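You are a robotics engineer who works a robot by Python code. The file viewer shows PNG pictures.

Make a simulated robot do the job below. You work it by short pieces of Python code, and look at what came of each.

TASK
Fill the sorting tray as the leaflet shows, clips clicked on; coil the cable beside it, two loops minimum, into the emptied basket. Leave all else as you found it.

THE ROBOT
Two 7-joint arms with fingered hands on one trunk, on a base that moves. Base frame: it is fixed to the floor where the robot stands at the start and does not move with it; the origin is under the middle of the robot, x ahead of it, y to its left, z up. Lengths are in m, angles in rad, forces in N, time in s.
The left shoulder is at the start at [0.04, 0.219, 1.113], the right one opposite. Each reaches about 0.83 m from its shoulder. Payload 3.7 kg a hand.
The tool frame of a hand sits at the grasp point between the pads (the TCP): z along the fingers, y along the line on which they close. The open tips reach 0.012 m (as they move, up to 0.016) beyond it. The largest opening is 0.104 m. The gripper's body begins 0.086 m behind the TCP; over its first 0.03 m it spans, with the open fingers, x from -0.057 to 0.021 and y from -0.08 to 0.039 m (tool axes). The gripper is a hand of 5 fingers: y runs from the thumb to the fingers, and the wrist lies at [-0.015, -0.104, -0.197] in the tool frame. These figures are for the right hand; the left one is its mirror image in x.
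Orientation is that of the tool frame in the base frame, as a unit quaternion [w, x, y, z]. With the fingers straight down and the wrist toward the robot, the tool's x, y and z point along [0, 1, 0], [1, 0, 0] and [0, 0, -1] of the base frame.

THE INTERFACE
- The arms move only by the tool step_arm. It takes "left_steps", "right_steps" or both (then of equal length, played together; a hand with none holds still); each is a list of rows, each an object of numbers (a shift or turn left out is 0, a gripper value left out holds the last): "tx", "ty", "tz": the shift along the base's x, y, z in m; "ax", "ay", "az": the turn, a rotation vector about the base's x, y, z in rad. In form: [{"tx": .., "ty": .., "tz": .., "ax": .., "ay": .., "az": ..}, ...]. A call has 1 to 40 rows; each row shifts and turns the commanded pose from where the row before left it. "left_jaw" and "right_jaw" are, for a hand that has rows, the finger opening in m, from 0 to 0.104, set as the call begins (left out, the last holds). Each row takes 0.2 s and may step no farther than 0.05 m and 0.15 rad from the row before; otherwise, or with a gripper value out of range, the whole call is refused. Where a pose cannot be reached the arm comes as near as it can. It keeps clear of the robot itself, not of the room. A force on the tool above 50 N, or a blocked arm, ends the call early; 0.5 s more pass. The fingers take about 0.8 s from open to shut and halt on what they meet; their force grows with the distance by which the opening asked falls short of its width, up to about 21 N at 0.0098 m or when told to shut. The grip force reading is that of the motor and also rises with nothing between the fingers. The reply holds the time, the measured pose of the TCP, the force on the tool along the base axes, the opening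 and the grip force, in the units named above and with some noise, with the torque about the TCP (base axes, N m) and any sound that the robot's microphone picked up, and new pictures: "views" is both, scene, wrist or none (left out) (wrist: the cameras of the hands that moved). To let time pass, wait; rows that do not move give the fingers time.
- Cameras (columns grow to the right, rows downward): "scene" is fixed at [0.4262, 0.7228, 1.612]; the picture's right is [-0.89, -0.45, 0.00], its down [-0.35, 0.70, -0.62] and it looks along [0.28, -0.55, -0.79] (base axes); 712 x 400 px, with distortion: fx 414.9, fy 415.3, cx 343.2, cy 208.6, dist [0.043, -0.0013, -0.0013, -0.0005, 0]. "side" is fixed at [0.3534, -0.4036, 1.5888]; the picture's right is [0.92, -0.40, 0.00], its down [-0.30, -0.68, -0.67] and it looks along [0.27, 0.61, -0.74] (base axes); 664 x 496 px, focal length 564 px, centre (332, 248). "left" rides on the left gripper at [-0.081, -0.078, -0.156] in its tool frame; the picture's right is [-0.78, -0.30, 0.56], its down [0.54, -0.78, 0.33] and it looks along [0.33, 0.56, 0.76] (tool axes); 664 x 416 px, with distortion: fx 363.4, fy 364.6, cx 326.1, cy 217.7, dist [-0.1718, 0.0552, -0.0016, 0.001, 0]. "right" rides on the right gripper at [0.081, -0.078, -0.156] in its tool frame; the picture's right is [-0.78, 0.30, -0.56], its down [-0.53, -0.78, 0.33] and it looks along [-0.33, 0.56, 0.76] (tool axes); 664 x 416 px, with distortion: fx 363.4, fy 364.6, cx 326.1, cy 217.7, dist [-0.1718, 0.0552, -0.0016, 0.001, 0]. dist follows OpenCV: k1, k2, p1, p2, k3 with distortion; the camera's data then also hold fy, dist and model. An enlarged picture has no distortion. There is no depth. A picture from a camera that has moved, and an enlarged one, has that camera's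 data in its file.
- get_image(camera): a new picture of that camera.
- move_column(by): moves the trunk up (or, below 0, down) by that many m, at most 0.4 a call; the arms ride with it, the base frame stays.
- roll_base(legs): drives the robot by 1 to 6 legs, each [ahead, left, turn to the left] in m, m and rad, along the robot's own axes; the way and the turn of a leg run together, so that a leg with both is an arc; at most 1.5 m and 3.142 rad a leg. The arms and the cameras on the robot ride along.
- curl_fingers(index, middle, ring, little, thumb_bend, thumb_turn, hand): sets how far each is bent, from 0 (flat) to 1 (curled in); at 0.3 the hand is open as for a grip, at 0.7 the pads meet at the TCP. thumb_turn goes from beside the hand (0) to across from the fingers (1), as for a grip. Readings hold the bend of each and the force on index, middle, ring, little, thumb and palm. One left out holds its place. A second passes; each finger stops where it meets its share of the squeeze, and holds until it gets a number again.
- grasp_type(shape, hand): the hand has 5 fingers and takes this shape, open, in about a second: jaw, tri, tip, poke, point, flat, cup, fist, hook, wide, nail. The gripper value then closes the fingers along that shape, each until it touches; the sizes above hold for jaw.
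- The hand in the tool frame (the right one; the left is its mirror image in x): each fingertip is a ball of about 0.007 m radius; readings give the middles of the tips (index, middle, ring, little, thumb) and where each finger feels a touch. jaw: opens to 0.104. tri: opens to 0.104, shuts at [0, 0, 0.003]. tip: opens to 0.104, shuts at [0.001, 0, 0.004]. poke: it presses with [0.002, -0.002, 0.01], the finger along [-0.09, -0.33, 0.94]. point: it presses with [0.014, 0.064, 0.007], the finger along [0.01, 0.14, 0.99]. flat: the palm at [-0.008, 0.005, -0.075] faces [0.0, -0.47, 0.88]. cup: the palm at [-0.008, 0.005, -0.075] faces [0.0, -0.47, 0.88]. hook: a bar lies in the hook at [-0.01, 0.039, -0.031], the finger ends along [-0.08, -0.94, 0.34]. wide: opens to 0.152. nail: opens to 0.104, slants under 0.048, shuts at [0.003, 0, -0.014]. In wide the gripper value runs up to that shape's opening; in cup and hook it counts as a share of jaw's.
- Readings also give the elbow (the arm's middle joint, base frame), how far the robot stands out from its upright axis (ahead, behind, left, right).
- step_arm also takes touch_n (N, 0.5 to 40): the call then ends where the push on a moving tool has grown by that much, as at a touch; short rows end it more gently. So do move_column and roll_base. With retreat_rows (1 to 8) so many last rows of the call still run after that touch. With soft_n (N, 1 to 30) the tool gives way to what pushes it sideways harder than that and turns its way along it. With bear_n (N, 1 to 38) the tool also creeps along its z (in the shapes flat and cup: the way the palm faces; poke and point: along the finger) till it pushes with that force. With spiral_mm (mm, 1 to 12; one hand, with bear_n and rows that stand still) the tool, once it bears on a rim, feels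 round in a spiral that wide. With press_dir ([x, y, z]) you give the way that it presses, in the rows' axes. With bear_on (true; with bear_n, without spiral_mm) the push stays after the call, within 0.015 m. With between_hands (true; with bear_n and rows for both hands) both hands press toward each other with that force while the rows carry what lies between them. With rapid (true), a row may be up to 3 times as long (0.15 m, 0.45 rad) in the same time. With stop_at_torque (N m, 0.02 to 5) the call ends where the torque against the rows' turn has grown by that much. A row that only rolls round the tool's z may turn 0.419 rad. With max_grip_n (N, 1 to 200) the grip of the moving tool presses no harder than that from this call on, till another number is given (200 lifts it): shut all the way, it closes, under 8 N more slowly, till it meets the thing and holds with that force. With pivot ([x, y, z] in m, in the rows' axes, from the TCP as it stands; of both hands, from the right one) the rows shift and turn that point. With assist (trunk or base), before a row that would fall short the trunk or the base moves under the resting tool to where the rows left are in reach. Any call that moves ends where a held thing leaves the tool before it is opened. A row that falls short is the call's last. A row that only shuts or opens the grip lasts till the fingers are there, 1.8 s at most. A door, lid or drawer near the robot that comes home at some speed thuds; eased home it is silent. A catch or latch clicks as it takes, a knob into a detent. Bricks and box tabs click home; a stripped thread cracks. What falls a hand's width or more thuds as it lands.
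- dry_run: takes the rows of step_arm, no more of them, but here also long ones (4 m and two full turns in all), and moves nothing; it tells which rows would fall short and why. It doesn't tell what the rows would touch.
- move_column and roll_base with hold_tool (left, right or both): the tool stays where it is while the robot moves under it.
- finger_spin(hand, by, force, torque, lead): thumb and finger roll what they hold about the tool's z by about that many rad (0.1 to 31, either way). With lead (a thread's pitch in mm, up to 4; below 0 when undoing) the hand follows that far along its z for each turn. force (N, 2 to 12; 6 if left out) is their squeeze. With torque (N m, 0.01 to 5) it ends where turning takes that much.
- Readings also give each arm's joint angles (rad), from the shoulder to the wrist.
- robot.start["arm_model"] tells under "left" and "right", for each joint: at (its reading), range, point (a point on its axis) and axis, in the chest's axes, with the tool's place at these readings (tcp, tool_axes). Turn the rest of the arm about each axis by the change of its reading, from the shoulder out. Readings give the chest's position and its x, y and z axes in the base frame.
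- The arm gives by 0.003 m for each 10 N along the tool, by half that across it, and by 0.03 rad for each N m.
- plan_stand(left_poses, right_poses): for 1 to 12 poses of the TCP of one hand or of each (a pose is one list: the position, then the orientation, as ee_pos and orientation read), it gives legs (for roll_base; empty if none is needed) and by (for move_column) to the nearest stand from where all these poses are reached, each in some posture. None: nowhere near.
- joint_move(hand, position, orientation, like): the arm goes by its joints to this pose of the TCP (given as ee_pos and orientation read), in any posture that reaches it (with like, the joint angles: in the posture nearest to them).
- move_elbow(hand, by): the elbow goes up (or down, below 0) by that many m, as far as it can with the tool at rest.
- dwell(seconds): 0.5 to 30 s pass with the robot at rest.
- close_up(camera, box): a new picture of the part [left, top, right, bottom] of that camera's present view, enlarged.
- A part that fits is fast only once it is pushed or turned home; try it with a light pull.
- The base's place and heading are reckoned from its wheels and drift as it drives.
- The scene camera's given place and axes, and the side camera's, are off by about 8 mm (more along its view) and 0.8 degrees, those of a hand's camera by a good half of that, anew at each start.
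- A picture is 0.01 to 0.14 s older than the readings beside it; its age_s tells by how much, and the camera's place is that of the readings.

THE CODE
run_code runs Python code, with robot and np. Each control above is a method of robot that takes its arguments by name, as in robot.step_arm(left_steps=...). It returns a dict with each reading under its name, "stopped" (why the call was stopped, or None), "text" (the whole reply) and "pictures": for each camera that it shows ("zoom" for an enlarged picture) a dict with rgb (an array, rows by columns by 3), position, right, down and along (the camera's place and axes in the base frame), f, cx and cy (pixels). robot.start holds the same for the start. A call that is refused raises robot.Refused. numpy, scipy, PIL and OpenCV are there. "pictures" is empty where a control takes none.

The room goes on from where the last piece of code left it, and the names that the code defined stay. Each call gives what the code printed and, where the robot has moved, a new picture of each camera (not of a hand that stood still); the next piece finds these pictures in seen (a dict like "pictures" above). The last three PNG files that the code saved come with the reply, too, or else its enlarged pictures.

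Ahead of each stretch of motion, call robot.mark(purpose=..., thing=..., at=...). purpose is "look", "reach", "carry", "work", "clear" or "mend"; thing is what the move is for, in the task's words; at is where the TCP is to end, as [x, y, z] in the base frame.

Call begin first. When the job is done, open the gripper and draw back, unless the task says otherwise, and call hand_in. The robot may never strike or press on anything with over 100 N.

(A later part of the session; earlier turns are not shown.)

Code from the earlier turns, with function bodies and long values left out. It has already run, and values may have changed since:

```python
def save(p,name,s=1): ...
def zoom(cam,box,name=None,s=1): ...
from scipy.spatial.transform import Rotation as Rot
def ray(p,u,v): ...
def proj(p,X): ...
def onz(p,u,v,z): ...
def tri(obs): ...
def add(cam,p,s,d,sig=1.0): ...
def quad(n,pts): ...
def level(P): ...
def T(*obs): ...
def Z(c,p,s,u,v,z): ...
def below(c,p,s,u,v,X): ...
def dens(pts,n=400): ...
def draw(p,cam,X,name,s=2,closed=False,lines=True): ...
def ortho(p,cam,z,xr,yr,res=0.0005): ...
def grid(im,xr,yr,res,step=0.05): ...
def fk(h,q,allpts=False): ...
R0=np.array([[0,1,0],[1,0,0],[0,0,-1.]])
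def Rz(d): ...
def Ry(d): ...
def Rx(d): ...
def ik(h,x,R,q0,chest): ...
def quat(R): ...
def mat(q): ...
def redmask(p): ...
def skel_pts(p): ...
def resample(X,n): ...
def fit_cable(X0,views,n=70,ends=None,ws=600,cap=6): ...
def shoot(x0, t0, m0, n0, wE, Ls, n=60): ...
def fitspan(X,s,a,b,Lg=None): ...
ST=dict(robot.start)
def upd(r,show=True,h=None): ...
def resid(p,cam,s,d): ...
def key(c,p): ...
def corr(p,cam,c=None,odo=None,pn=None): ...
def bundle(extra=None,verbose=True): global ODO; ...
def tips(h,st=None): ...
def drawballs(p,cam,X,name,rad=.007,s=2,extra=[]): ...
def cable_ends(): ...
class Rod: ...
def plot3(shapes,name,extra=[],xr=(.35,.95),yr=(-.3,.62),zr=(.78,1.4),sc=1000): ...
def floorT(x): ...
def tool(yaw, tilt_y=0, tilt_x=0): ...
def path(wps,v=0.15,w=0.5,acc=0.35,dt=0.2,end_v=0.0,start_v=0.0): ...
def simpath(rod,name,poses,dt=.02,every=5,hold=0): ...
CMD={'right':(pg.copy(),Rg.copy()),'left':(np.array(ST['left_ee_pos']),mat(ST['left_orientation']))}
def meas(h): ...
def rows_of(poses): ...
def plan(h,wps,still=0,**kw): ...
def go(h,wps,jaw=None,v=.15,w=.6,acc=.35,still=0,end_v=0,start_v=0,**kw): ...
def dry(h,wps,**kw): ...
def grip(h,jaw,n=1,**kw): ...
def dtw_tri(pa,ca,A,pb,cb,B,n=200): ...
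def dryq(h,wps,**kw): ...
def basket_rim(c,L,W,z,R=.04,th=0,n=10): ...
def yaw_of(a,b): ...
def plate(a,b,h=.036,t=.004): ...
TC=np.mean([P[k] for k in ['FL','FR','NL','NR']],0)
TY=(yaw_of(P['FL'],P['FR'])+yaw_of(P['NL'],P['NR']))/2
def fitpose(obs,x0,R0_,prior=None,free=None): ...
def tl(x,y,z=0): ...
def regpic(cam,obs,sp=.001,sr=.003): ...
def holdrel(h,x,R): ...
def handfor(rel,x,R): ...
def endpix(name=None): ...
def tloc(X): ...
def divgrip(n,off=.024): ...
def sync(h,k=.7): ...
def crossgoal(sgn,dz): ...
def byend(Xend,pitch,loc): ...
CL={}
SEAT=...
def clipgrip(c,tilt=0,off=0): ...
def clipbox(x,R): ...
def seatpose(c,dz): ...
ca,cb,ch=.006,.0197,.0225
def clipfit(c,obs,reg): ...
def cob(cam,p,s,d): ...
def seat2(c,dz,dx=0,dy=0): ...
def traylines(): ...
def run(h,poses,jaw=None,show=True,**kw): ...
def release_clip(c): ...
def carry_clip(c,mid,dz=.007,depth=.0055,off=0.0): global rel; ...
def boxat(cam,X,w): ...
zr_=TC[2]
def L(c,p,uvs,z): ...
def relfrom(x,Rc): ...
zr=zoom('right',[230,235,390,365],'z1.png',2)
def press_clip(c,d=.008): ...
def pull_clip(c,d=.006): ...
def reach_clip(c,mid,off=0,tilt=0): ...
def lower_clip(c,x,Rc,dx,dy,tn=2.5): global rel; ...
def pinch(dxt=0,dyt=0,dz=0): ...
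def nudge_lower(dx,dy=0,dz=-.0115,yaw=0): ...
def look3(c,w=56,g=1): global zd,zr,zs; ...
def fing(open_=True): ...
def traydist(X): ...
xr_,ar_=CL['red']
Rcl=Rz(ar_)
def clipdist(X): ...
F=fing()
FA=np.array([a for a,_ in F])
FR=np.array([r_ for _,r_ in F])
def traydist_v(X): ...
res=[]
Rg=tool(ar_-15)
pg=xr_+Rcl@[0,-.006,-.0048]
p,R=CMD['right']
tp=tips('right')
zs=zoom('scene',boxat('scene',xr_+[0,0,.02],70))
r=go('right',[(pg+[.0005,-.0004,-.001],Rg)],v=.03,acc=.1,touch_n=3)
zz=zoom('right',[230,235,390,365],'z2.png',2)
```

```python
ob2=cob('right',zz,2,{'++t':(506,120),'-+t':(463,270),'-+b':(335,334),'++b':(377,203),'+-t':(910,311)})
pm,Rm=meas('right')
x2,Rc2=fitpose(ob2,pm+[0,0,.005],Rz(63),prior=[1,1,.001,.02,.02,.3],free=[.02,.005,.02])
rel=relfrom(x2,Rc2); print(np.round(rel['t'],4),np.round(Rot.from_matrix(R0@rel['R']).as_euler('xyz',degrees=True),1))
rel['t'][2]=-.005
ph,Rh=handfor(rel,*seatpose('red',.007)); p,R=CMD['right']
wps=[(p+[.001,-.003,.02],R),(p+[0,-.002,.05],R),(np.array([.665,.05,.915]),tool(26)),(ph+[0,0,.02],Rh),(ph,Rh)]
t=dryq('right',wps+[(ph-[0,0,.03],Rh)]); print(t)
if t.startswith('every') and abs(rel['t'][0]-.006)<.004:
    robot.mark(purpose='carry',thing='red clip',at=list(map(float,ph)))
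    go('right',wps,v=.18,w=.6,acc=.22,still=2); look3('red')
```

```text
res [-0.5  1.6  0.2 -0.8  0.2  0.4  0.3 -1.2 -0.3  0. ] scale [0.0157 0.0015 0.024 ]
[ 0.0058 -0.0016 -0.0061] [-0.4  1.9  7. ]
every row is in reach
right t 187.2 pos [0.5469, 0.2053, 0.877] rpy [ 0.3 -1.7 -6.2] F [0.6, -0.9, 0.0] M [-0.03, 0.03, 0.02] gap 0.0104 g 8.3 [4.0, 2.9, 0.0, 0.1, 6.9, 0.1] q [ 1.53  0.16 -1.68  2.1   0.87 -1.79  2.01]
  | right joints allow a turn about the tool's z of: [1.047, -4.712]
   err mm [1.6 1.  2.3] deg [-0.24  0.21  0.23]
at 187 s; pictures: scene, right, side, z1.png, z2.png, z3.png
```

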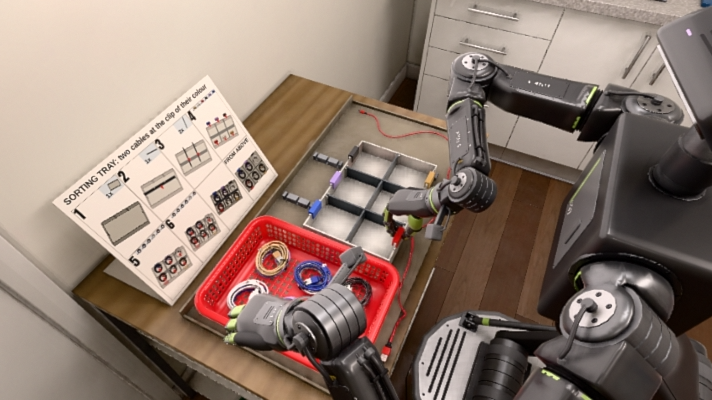

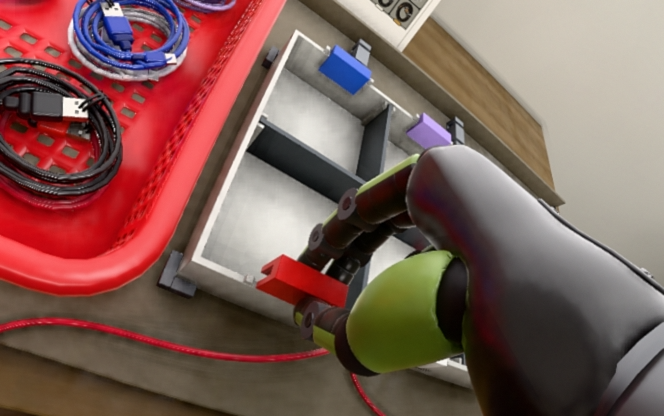

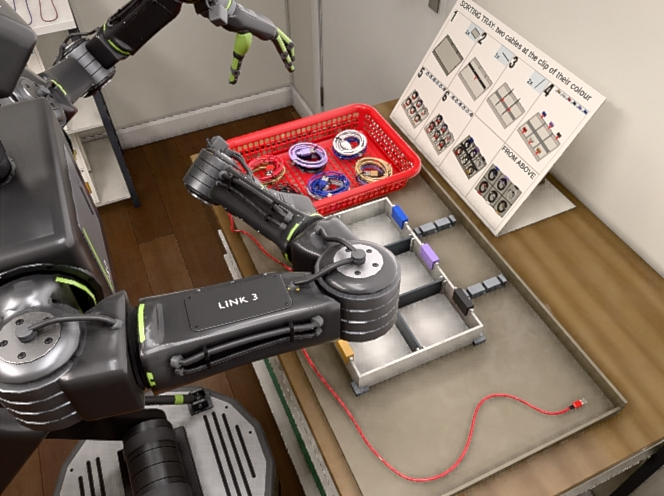

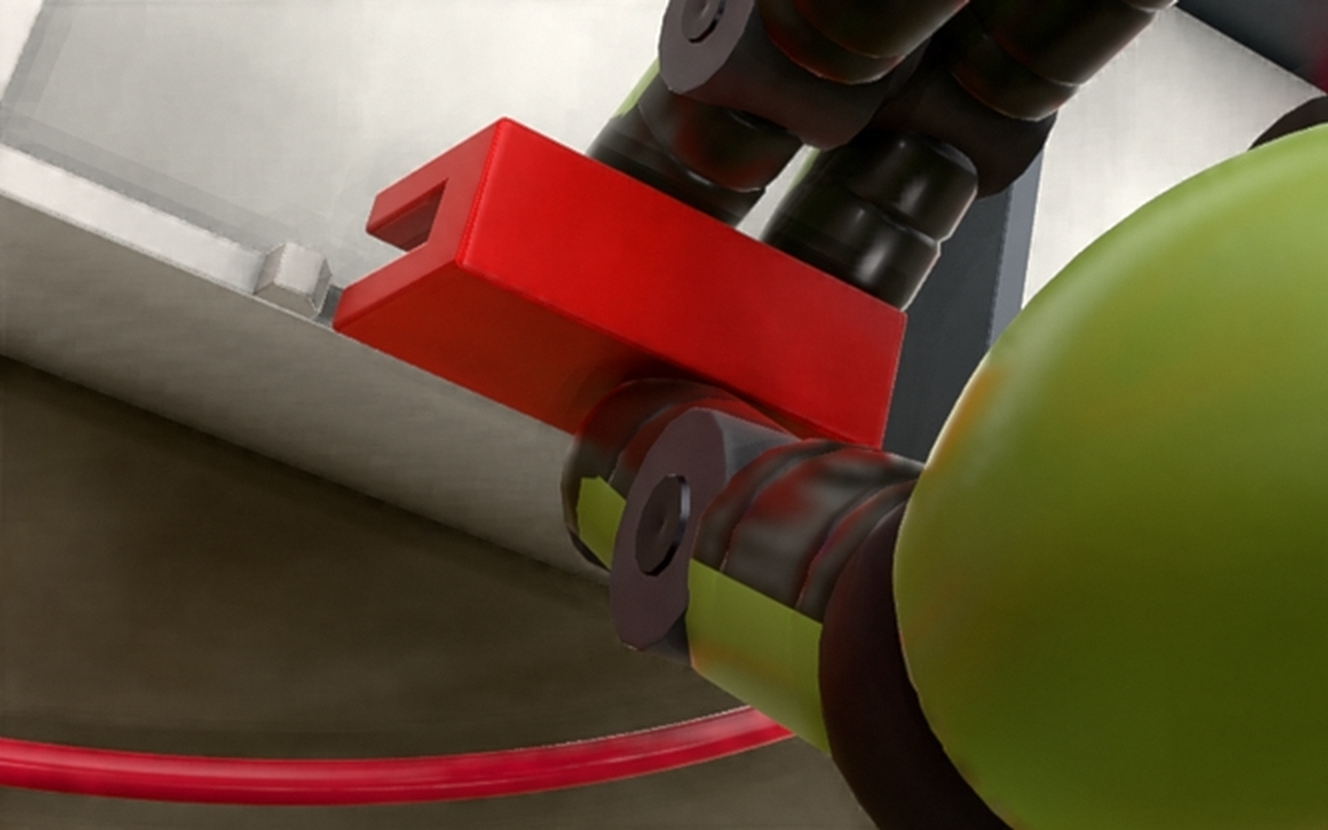

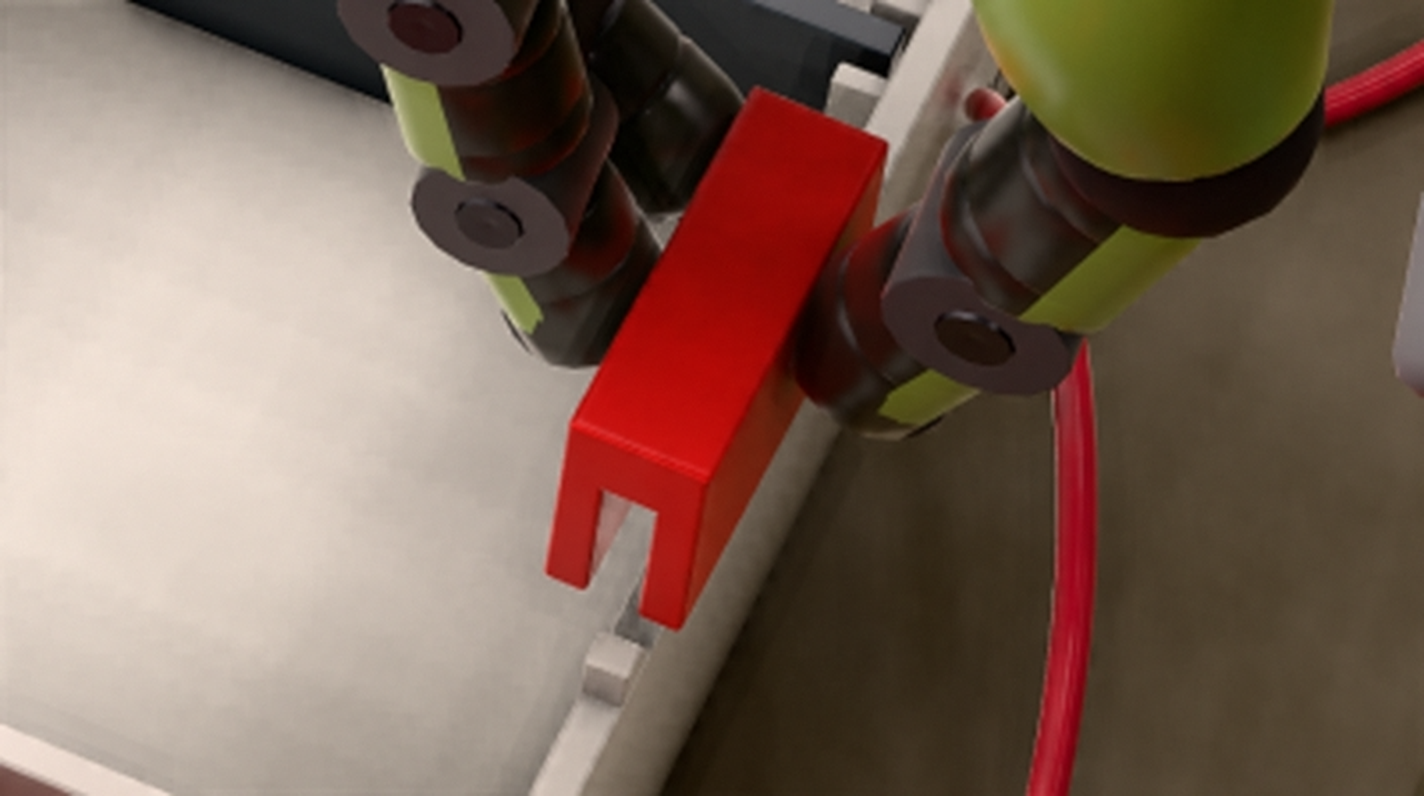

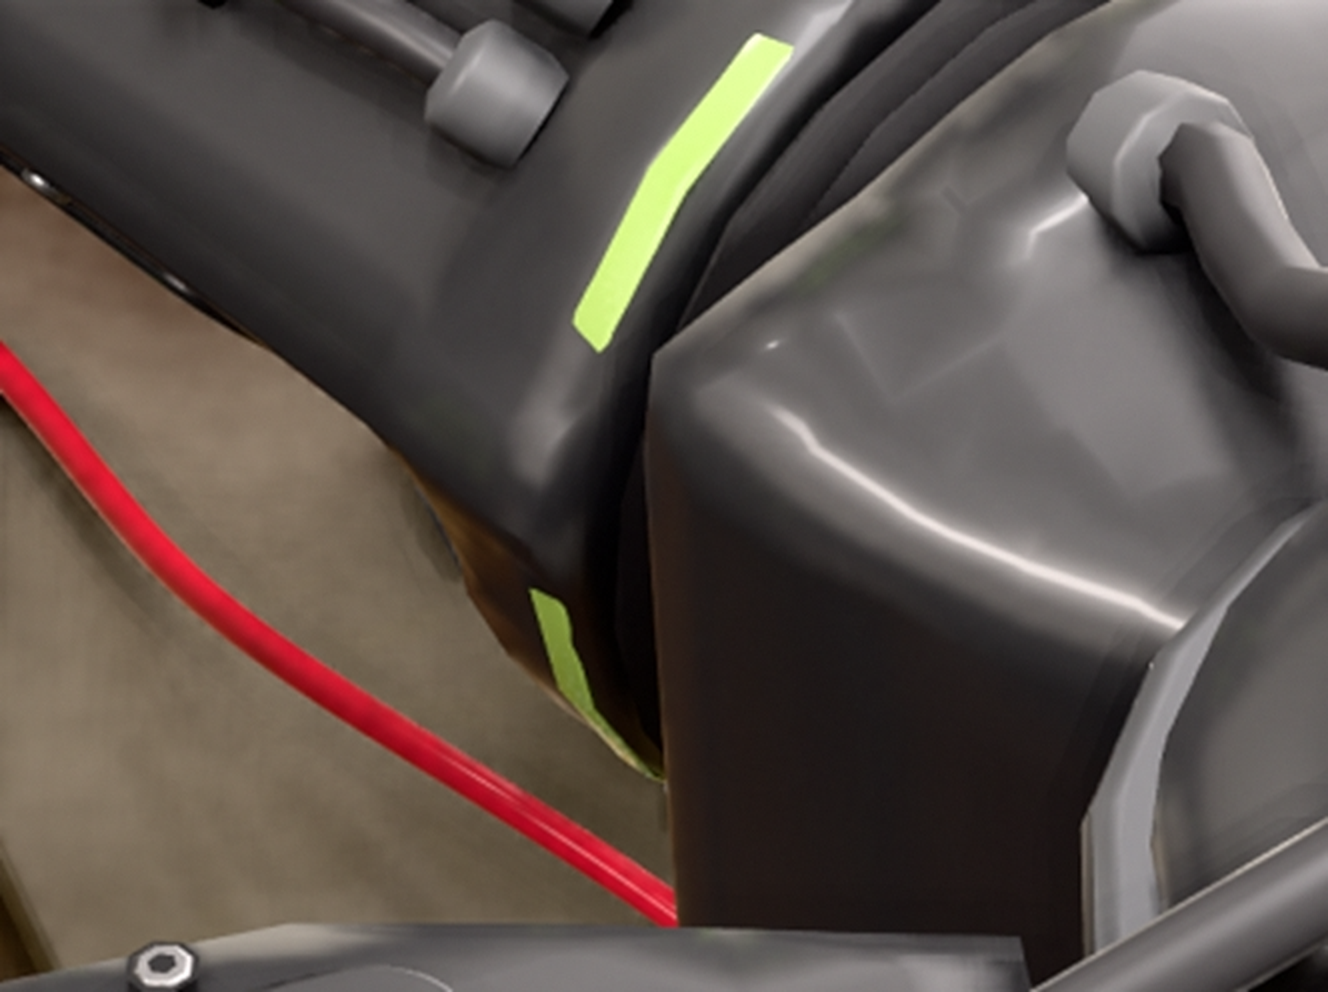

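```python
c='red'; s0=np.array([*SEAT[c],0])*1000
ob=cob('scene',zs,2,{'++t':(571,424),'-+t':(709,481),'++b':(544,572),'-+b':(681,632),'+-t':(758,85),'--t':(889,142)})
ob2=cob('right',zr,2,{'++t':(503,116),'-+t':(456,263),'-+b':(331,328),'++b':(376,198),'+-t':(908,315)})
print('nub tops'); L('scene',zs,[(600,629),(643,648),(583,661),(627,680)],zr_+.005)
print('wall edges'); L('scene',zs,[(581,690),(622,708),(526,797),(574,797)],zr_)
L('right',zr,[(289,239),(326,257),(312,295),(274,277)],zr_+.005);L('right',zr,[(0,188),(254,293),(0,144),(267,253)],zr_)
for o in (ob,ob2):
    x0=tl(*SEAT[c],.009+ch)
    x,Rc=fitpose(o,x0,Rz(TY),prior=[1,1,.00005,.005,.3,.3],free=[.03,.005,.03])
    print('bottom',np.round(tloc(x+Rc@[0,0,-ch])-s0,2),'rpy',np.round(Rot.from_matrix(Rz(-TY)@Rc).as_euler('xyz',degrees=True),2))
    if o is ob: xa,Ra=x,Rc
PB2=zoom('right',[0,0,250,230],'z1.png',2); PB2b=robot.get_image(camera='right')['pictures']['right']
```

```text
nub tops
   scene (600, 629) [ 2.7  22.19  5.  ]
   scene (643, 648) [-1.35 22.33  5.  ]
   scene (583, 661) [ 2.77 25.89  5.  ]
   scene (627, 680) [-1.35 25.99  5.  ]
wall edges
   scene (581, 690) [ 2.59 25.51  0.  ]
   scene (622, 708) [-1.28 25.63  0.  ]
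   scene (526, 797) [ 2.69 37.73  0.  ]
   scene (574, 797) [-1.   35.88  0.  ]
   right (289, 239) [ 1.52 27.96  5.  ]
   right (326, 257) [ 1.34 24.44  5.  ]
   right (312, 295) [-2.16 24.56  5.  ]
   right (274, 277) [-1.99 28.13  5.  ]
   right (0, 188) [-2.09 50.36  0.  ]
   right (254, 293) [-2.09 27.79  0.  ]
   right (0, 144) [ 1.28 51.71  0.  ]
   right (267, 253) [ 1.56 27.86  0.  ]
res [ 0.6 -0.7 -0.2 -0.   0.9  0.4 -0.8 -0.8 -0.9  1.   0.5  0.2] scale [0.0444 0.006  0.0291]
bottom [1.81 1.42 9.  ] rpy [-0.17 -0.17 -1.39]
res [-0.5  0.8  0.9 -0.6 -0.   0.7 -0.1 -1.1 -0.3  0.2] scale [0.0128 0.0009 0.0067]
bottom [0.13 3.59 9.  ] rpy [-0.13  0.64 -0.94]
at 187 s; pictures: z1.png
```

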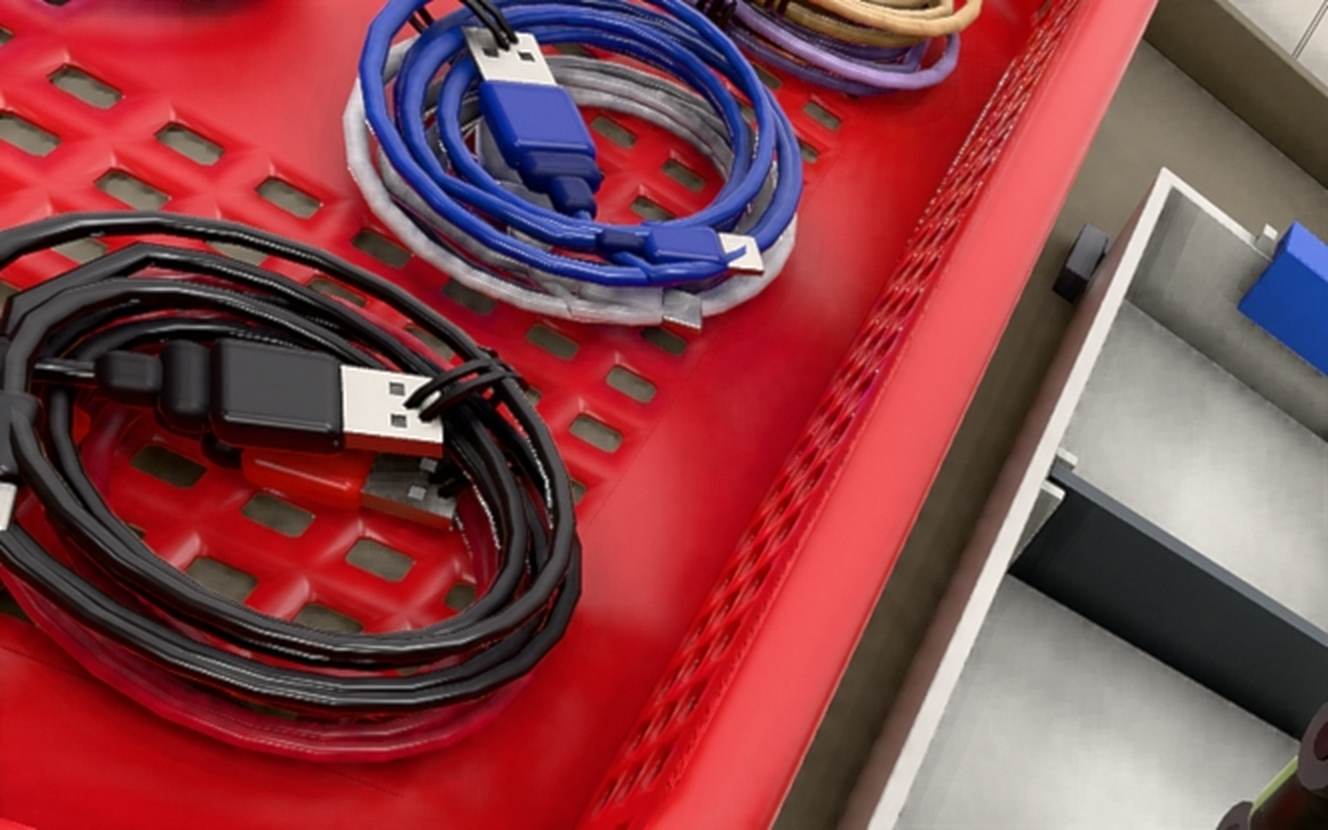

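```python
xe=tl(SEAT[c][0]+.0018,SEAT[c][1]+.0009,.008+ch); Re=Rz(TY-1.1)@Ry(.2)
r=lower_clip('red',xe,Re,.0007,.0002)
look3('red')
import os; os.remove('z3.png')
```

```text
cmd [0.5453 0.2043 0.8747] -> [0.5443 0.2036 0.8667] meas [0.5469 0.2053 0.877 ]
right t 189.0 pos [0.5455, 0.2035, 0.8694] rpy [ 0.7 -2.  -5.1] F [0.2, 0.7, -0.1] M [0.03, 0.0, 0.0] gap 0.0104 g 7.9 [4.4, 3.0, 0.1, 0.1, 7.3, 0.0] q [ 1.52  0.17 -1.7   2.11  0.84 -1.78  2.01]
STOPPED stopped in row 6 (right hand): the force on the tool changed by as much as was asked; the commanded pose now lies on the row's line, as far along as the tool got
  | right joints allow a turn about the tool's z of: [1.047, -4.712]
  | stopped in row 6 (right hand): the force on the tool changed by as much as was asked; the commanded pose now lies on the row's line, as far along as the tool got
at 189 s; pictures: scene, right, side, z1.png, z2.png
```

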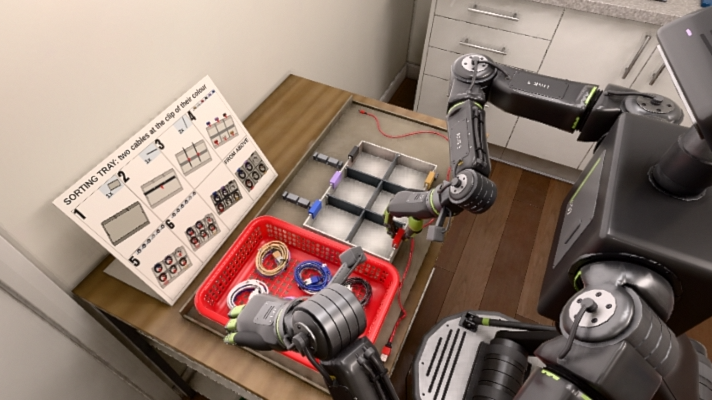

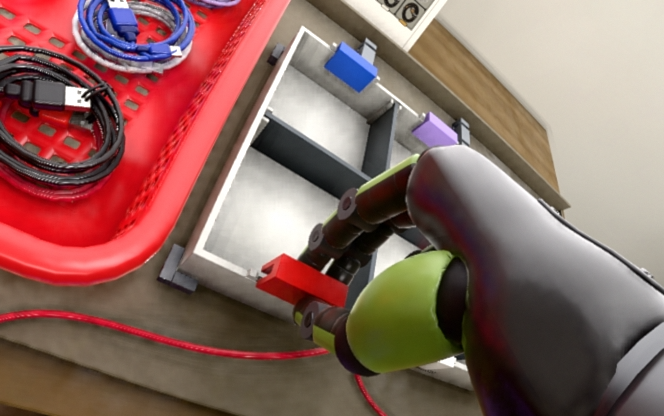

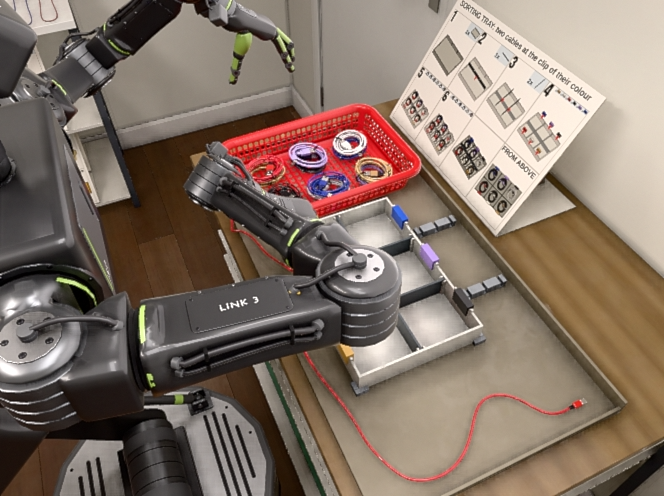

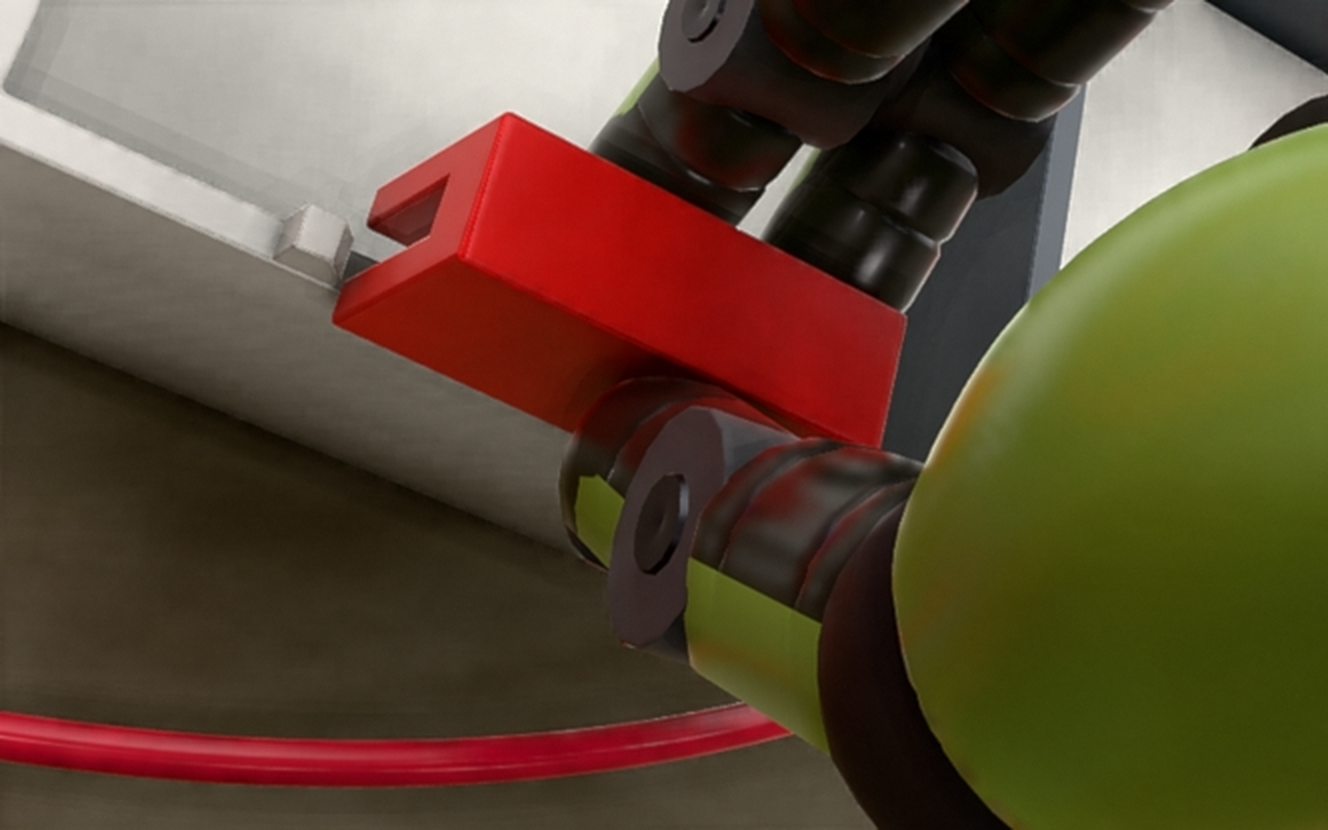

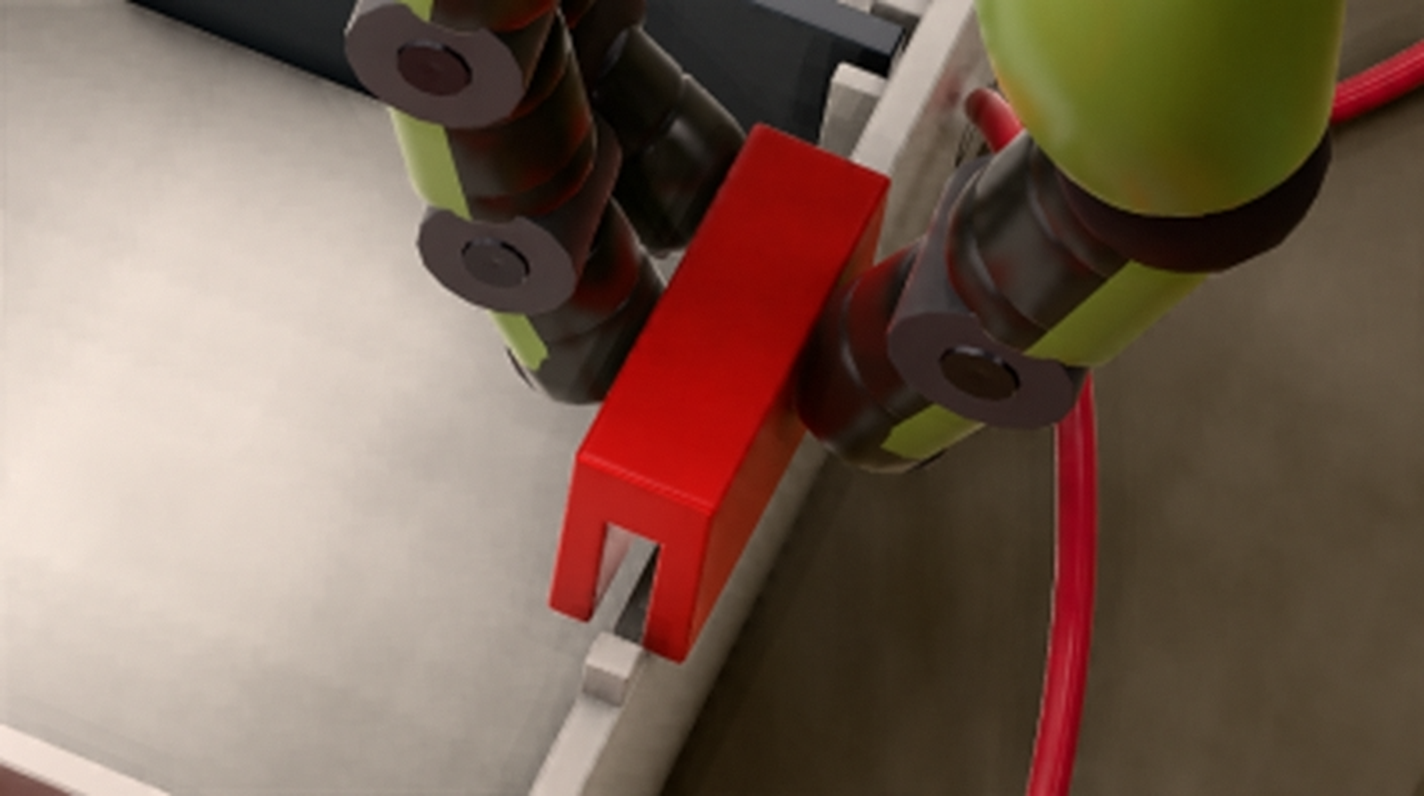

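```python
ob=cob('scene',zs,2,{'++t':(577,456),'-+t':(712,513),'++b':(548,605),'-+b':(683,665),'+-t':(760,121),'--t':(892,179)})
ob2=cob('right',zr,2,{'++t':(509,110),'-+t':(460,256),'-+b':(331,322),'++b':(378,190),'+-t':(908,317)})
L('right',zr,[(309,202),(348,220),(334,259),(295,241)],zr_+.005);L('right',zr,[(0,142),(273,259),(7,94),(287,219)],zr_)
for z0 in (.0005,.0015):
  for o in (ob,ob2):
    x0=tl(*SEAT[c],z0+ch)
    x,Rc=fitpose(o,x0,Rz(TY),prior=[1,1,.00005,.005,.3,.3],free=[.03,.005,.03])
    print('bottom',np.round(tloc(x+Rc@[0,0,-ch])-s0,2),'rpy',np.round(Rot.from_matrix(Rz(-TY)@Rc).as_euler('xyz',degrees=True),2))
print('slot'); L('scene',zs,[(588,622),(643,647)],zr_+.001); L('right',zr,[(366,225),(342,285)],zr_+.001)
```

```text
right (309, 202) [ 3.37 26.85  5.  ]
   right (348, 220) [ 3.35 23.26  5.  ]
   right (334, 259) [-0.18 23.3   5.  ]
   right (295, 241) [-0.13 26.86  5.  ]
   right (0, 142) [-0.54 50.28  0.  ]
   right (273, 259) [-0.3 26.6  0. ]
   right (7, 94) [ 3.28 51.29  0.  ]
   right (287, 219) [ 3.34 26.63  0.  ]
res [ 0.  -0.4  0.1  0.2  0.7  0.2 -0.6 -0.9 -0.3  1.   0.1 -0.2] scale [0.045  0.0041 0.0441]
bottom [ 1.65 -1.26  0.5 ] rpy [-0.06 -0.35 -1.47]
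res [-0.4  0.7  0.2 -0.5  0.2  0.2  0.7 -0.1 -0.9 -0.1] scale [0.0337 0.0043 0.0456]
bottom [2.74 0.06 0.5 ] rpy [ 0.05 -0.18 -1.18]
res [ 0.  -0.3  0.1  0.3  0.7  0.2 -0.6 -0.9 -0.3  1.   0.1 -0.2] scale [0.0438 0.0035 0.0419]
bottom [ 1.49 -0.56  1.5 ] rpy [-0.04 -0.35 -1.47]
res [-0.6  0.6  0.1 -0.6  0.1  0.2  0.6 -0.2 -0.3 -0. ] scale [0.0279 0.0016 0.0353]
bottom [2.25 0.55 1.5 ] rpy [ 0.09 -0.09 -1.11]
slot
   scene (588, 622) [ 4.54 19.39  1.  ]
   scene (643, 647) [-0.7  19.64  1.  ]
   right (366, 225) [ 5.31 20.34  1.  ]
   right (342, 285) [-0.34 20.64  1.  ]
at 189 s; pictures: none, as the robot has not moved
```

```python
r=nudge_lower(-.0009,.0005,yaw=.8)
look3('red'); os.remove('z3.png')
```

```text
right t 191.1 pos [0.5447, 0.205, 0.8591] rpy [ 0.6 -2.1 -4.6] F [2.3, 1.3, 1.9] M [-0.01, -0.06, 0.05] gap 0.0104 g 8.0 [4.8, 3.7, 0.0, 0.0, 6.4, 0.1] q [ 1.5   0.17 -1.72  2.11  0.81 -1.76  2.01]
  | right joints allow a turn about the tool's z of: [1.047, -1.396]
   err mm [1.3 0.9 0.9] deg [-0.05 -0.01 -0.13]
at 191 s; pictures: scene, right, side, z1.png, z2.png
```

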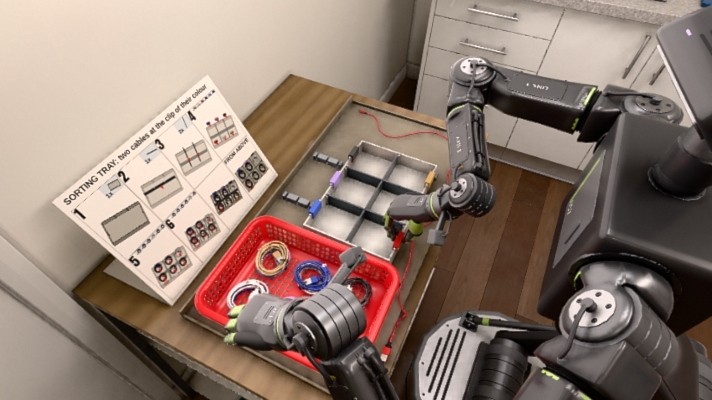

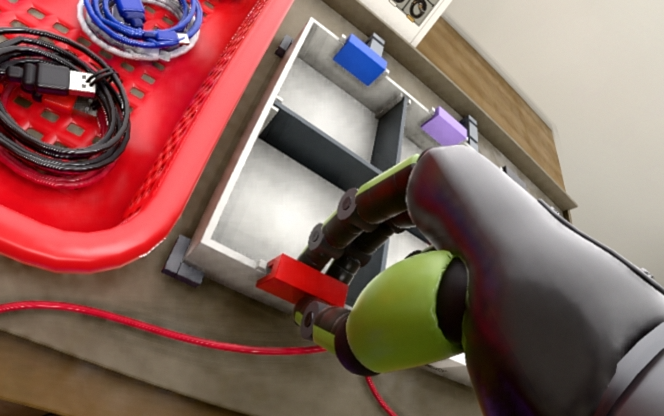

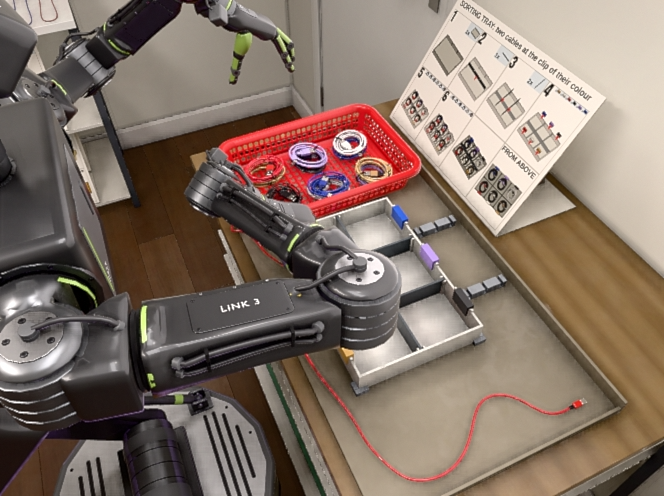

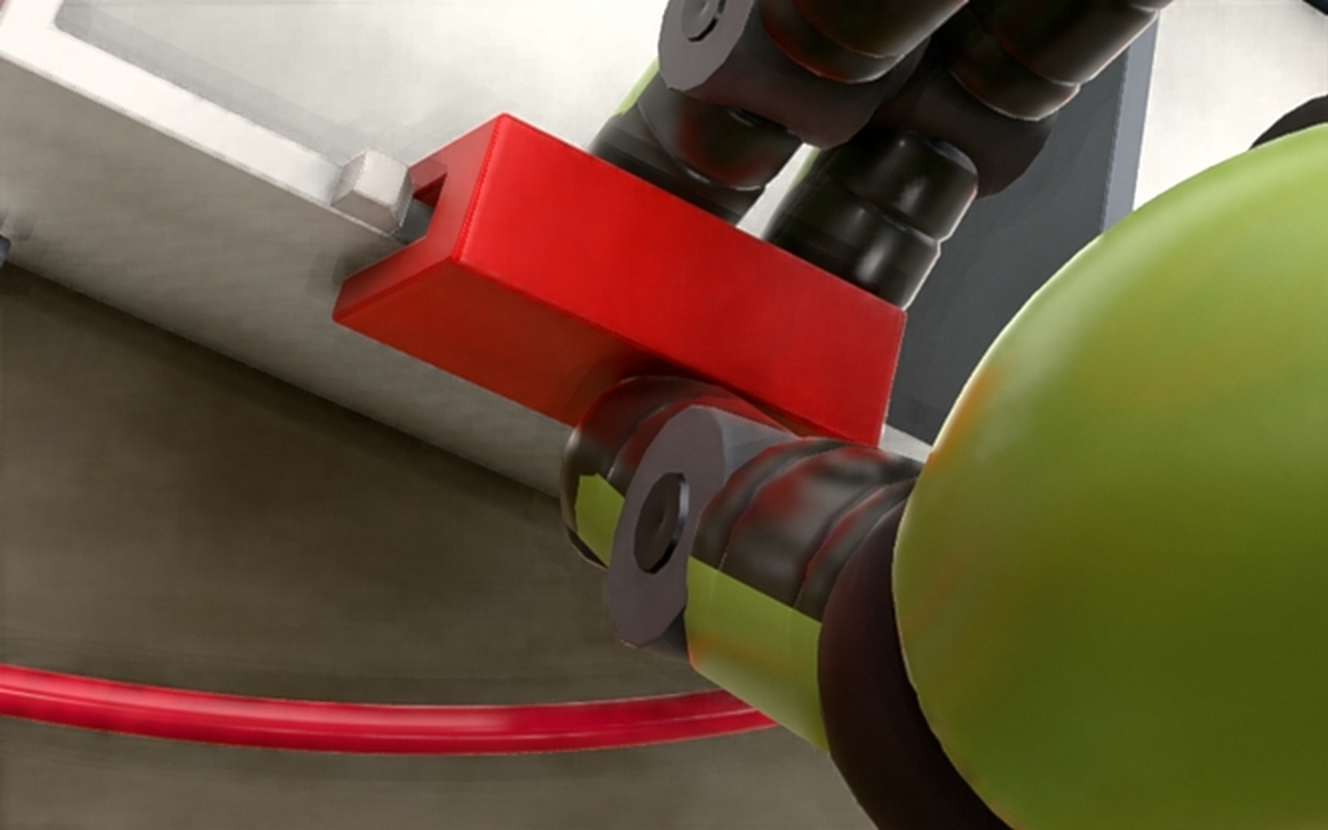

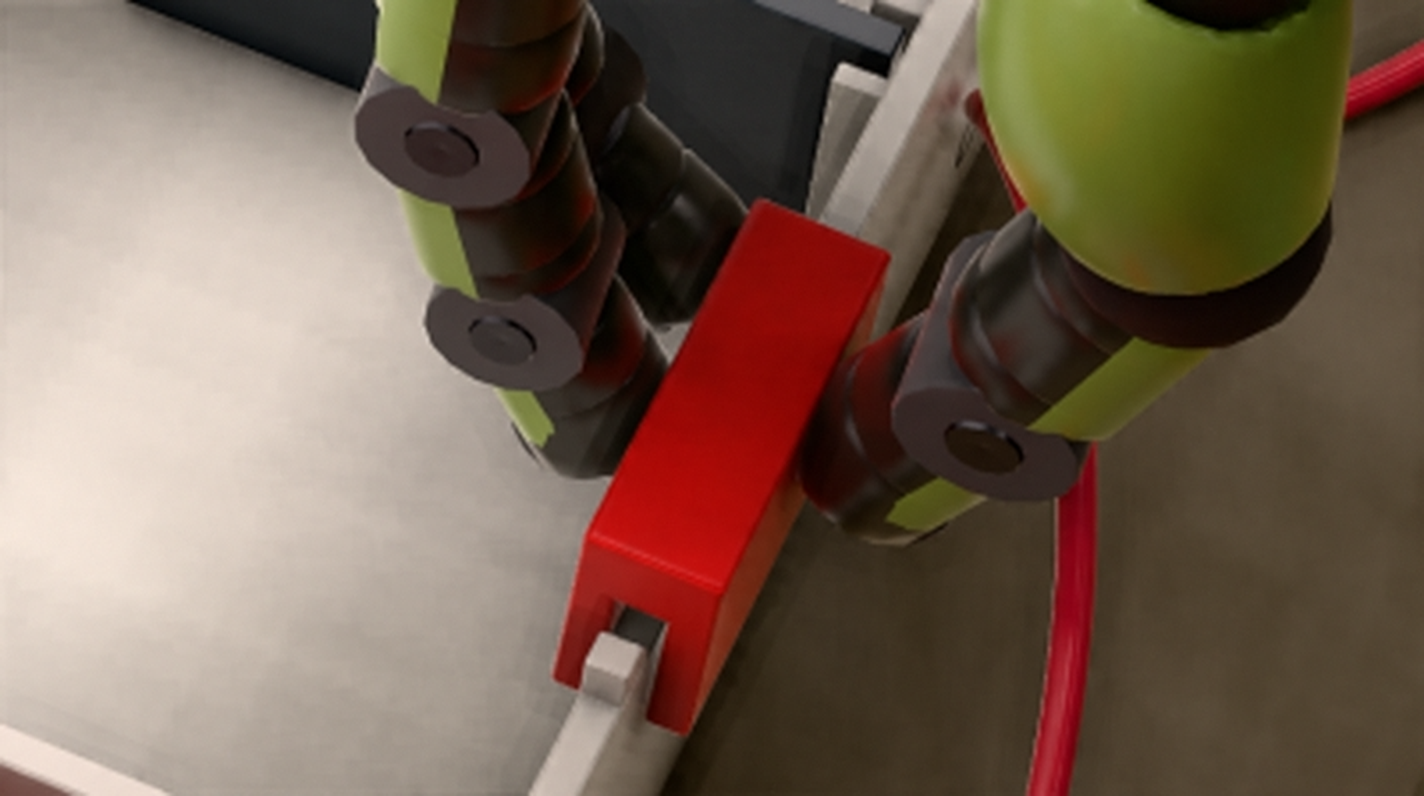

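```python
p,R=CMD['right']
robot.mark(purpose='work',thing='red clip (press it home)',at=list(map(float,p+[0,0,-.005])))
r=go('right',[(p+[.0005,0,-.0105],R)],v=.008,acc=.05,touch_n=12,max_grip_n=14,still=1)
if 'snap' in r['text']: 
    r=pull_clip('red',min(.008,.003+.0006*r['right_force'][2]))
look3('red'); os.remove('z3.png')
```

```text
right t 193.3 pos [0.545, 0.2022, 0.8522] rpy [ 0.7 -2.2 -4.8] F [-0.5, 0.2, 10.8] M [-0.02, -0.01, 0.03] gap 0.01 g 14.5 [7.7, 6.6, 0.0, 0.0, 14.2, 0.0] q [ 1.49  0.17 -1.74  2.1   0.79 -1.75  2.01]
  | right joints allow a turn about the tool's z of: [1.047, -1.396]
  | heard: snap
   err mm [ 1.1 -1.9  4.5] deg [ 0.11 -0.18 -0.29]
right t 194.6 pos [0.5443, 0.2035, 0.8548] rpy [ 0.4 -1.9 -4.6] F [-0.1, -0.8, -3.5] M [-0.02, 0.02, 0.05] gap 0.0094 g 13.9 [6.5, 5.4, 0.0, 0.1, 11.8, 0.0] q [ 1.49  0.17 -1.73  2.1   0.8  -1.76  2.01]
  | right joints allow a turn about the tool's z of: [1.047, -1.396]
   err mm [ 0.4 -0.6 -0.9] deg [-0.2   0.16 -0.13]
mean force [0.62, 0.55, -2.96]
at 195 s; pictures: scene, right, side, z1.png, z2.png
```

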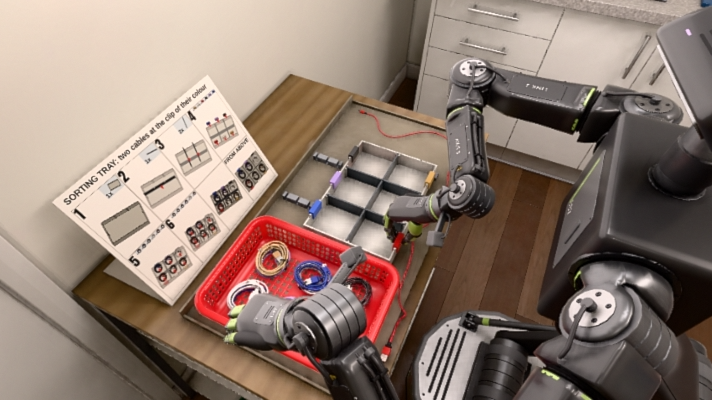

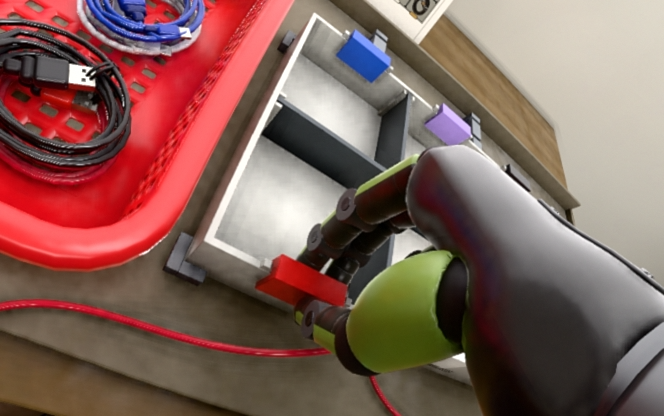

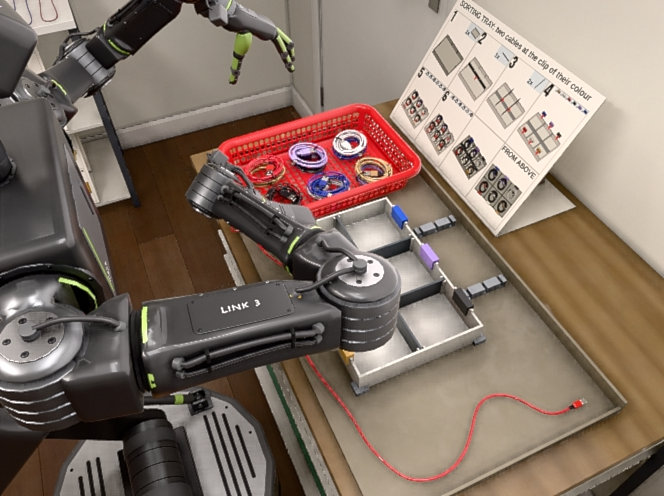

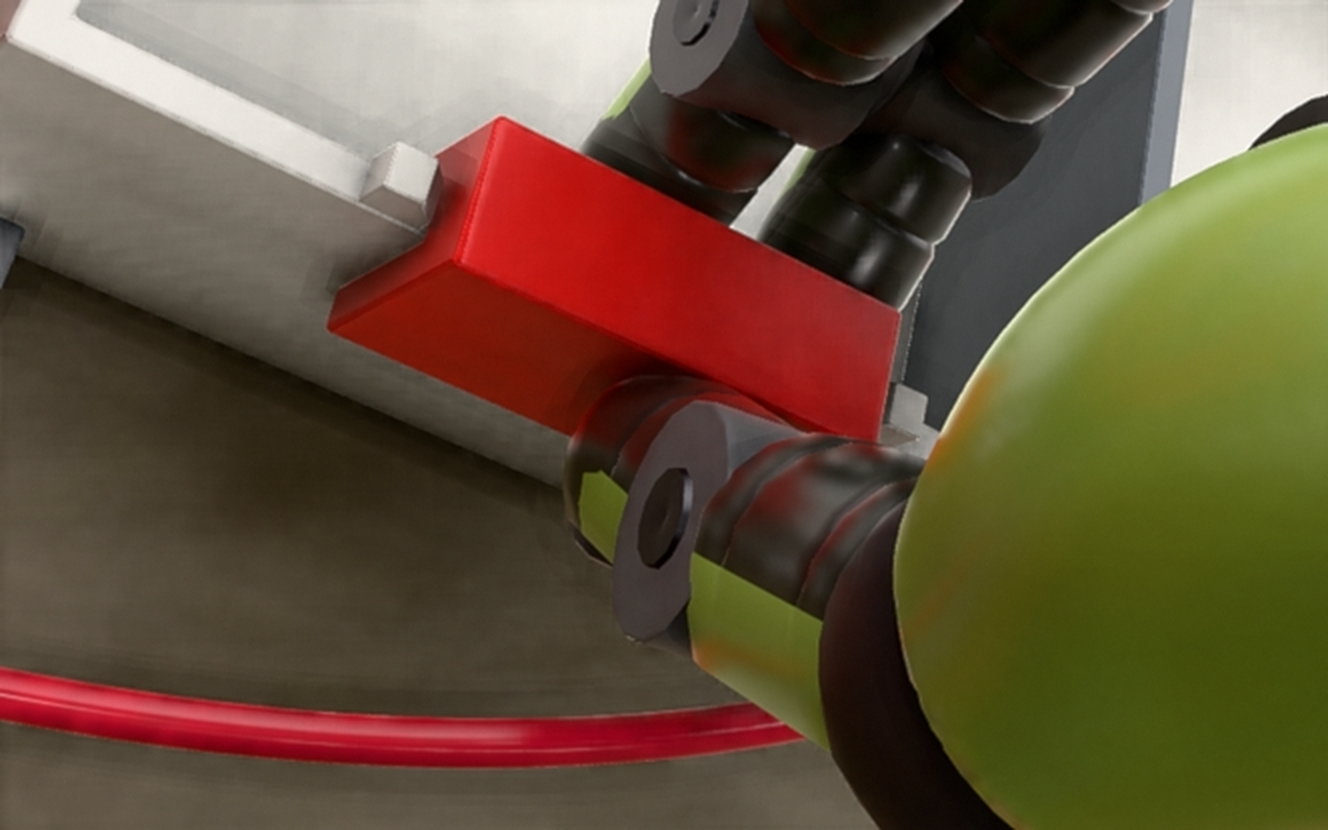

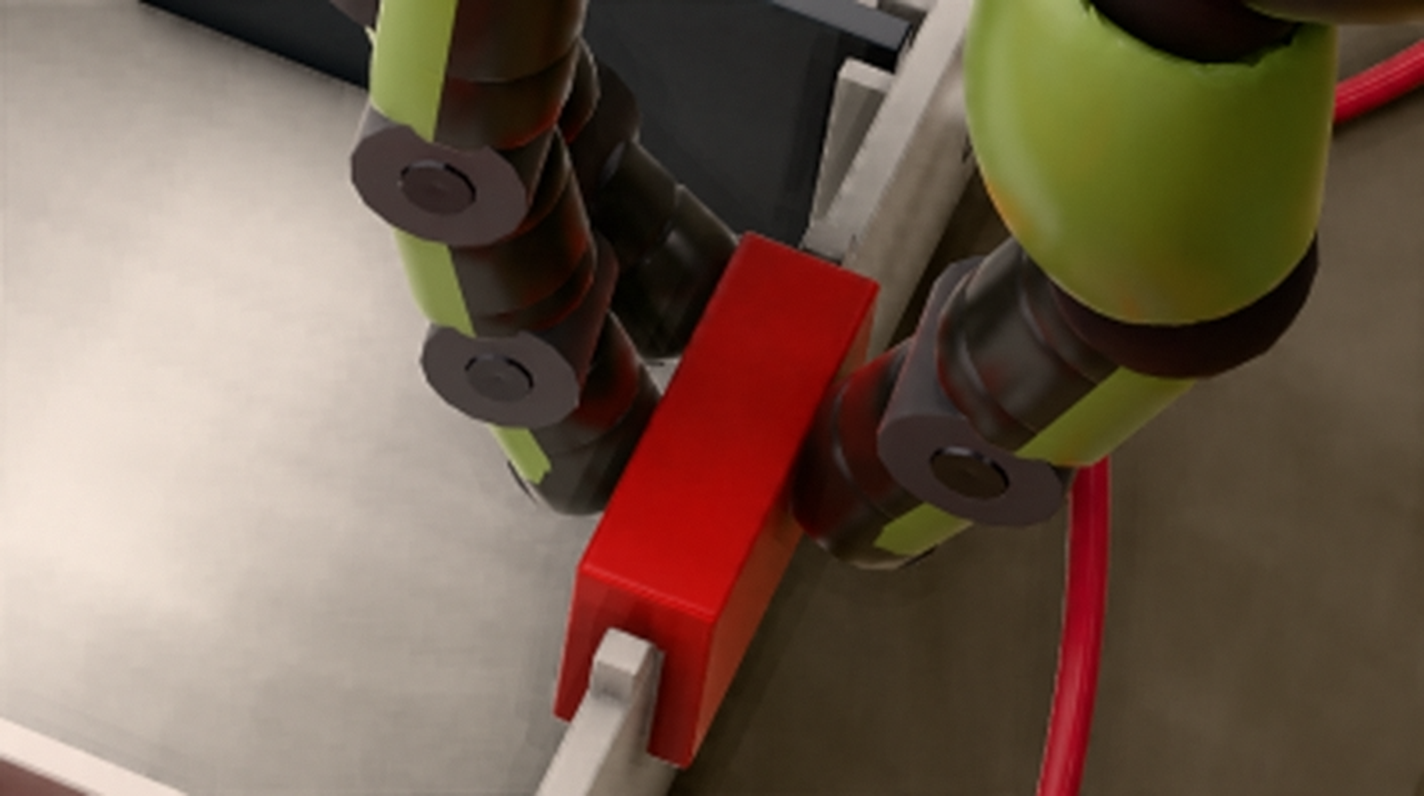

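```python
PLf=robot.get_image(camera='left')['pictures']['left']; save(PLf,'z1.png',2)
BS=zoom('scene',[190,205,410,329],'z2.png',2)
BD=zoom('side',[215,95,425,252],'z3.png',2)
PB3b=robot.get_image(camera='right')['pictures']['right']; PB3=zoom('right',[0,0,250,230])
print(ST['left_fingertips'],ST['left_joint angles'])
```

```text
[[-0.0061, 0.0579, 0.0025], [0.0104, 0.0591, 0.0039], [0.0279, 0.0598, 0.0001], [0.0429, 0.057, -0.0188], [-0.0001, -0.059, 0.0021]] [0.644, 1.136, -0.119, 1.991, 1.126, -1.644, 0.429]
at 195 s; pictures: z1.png, z2.png, z3.png
```

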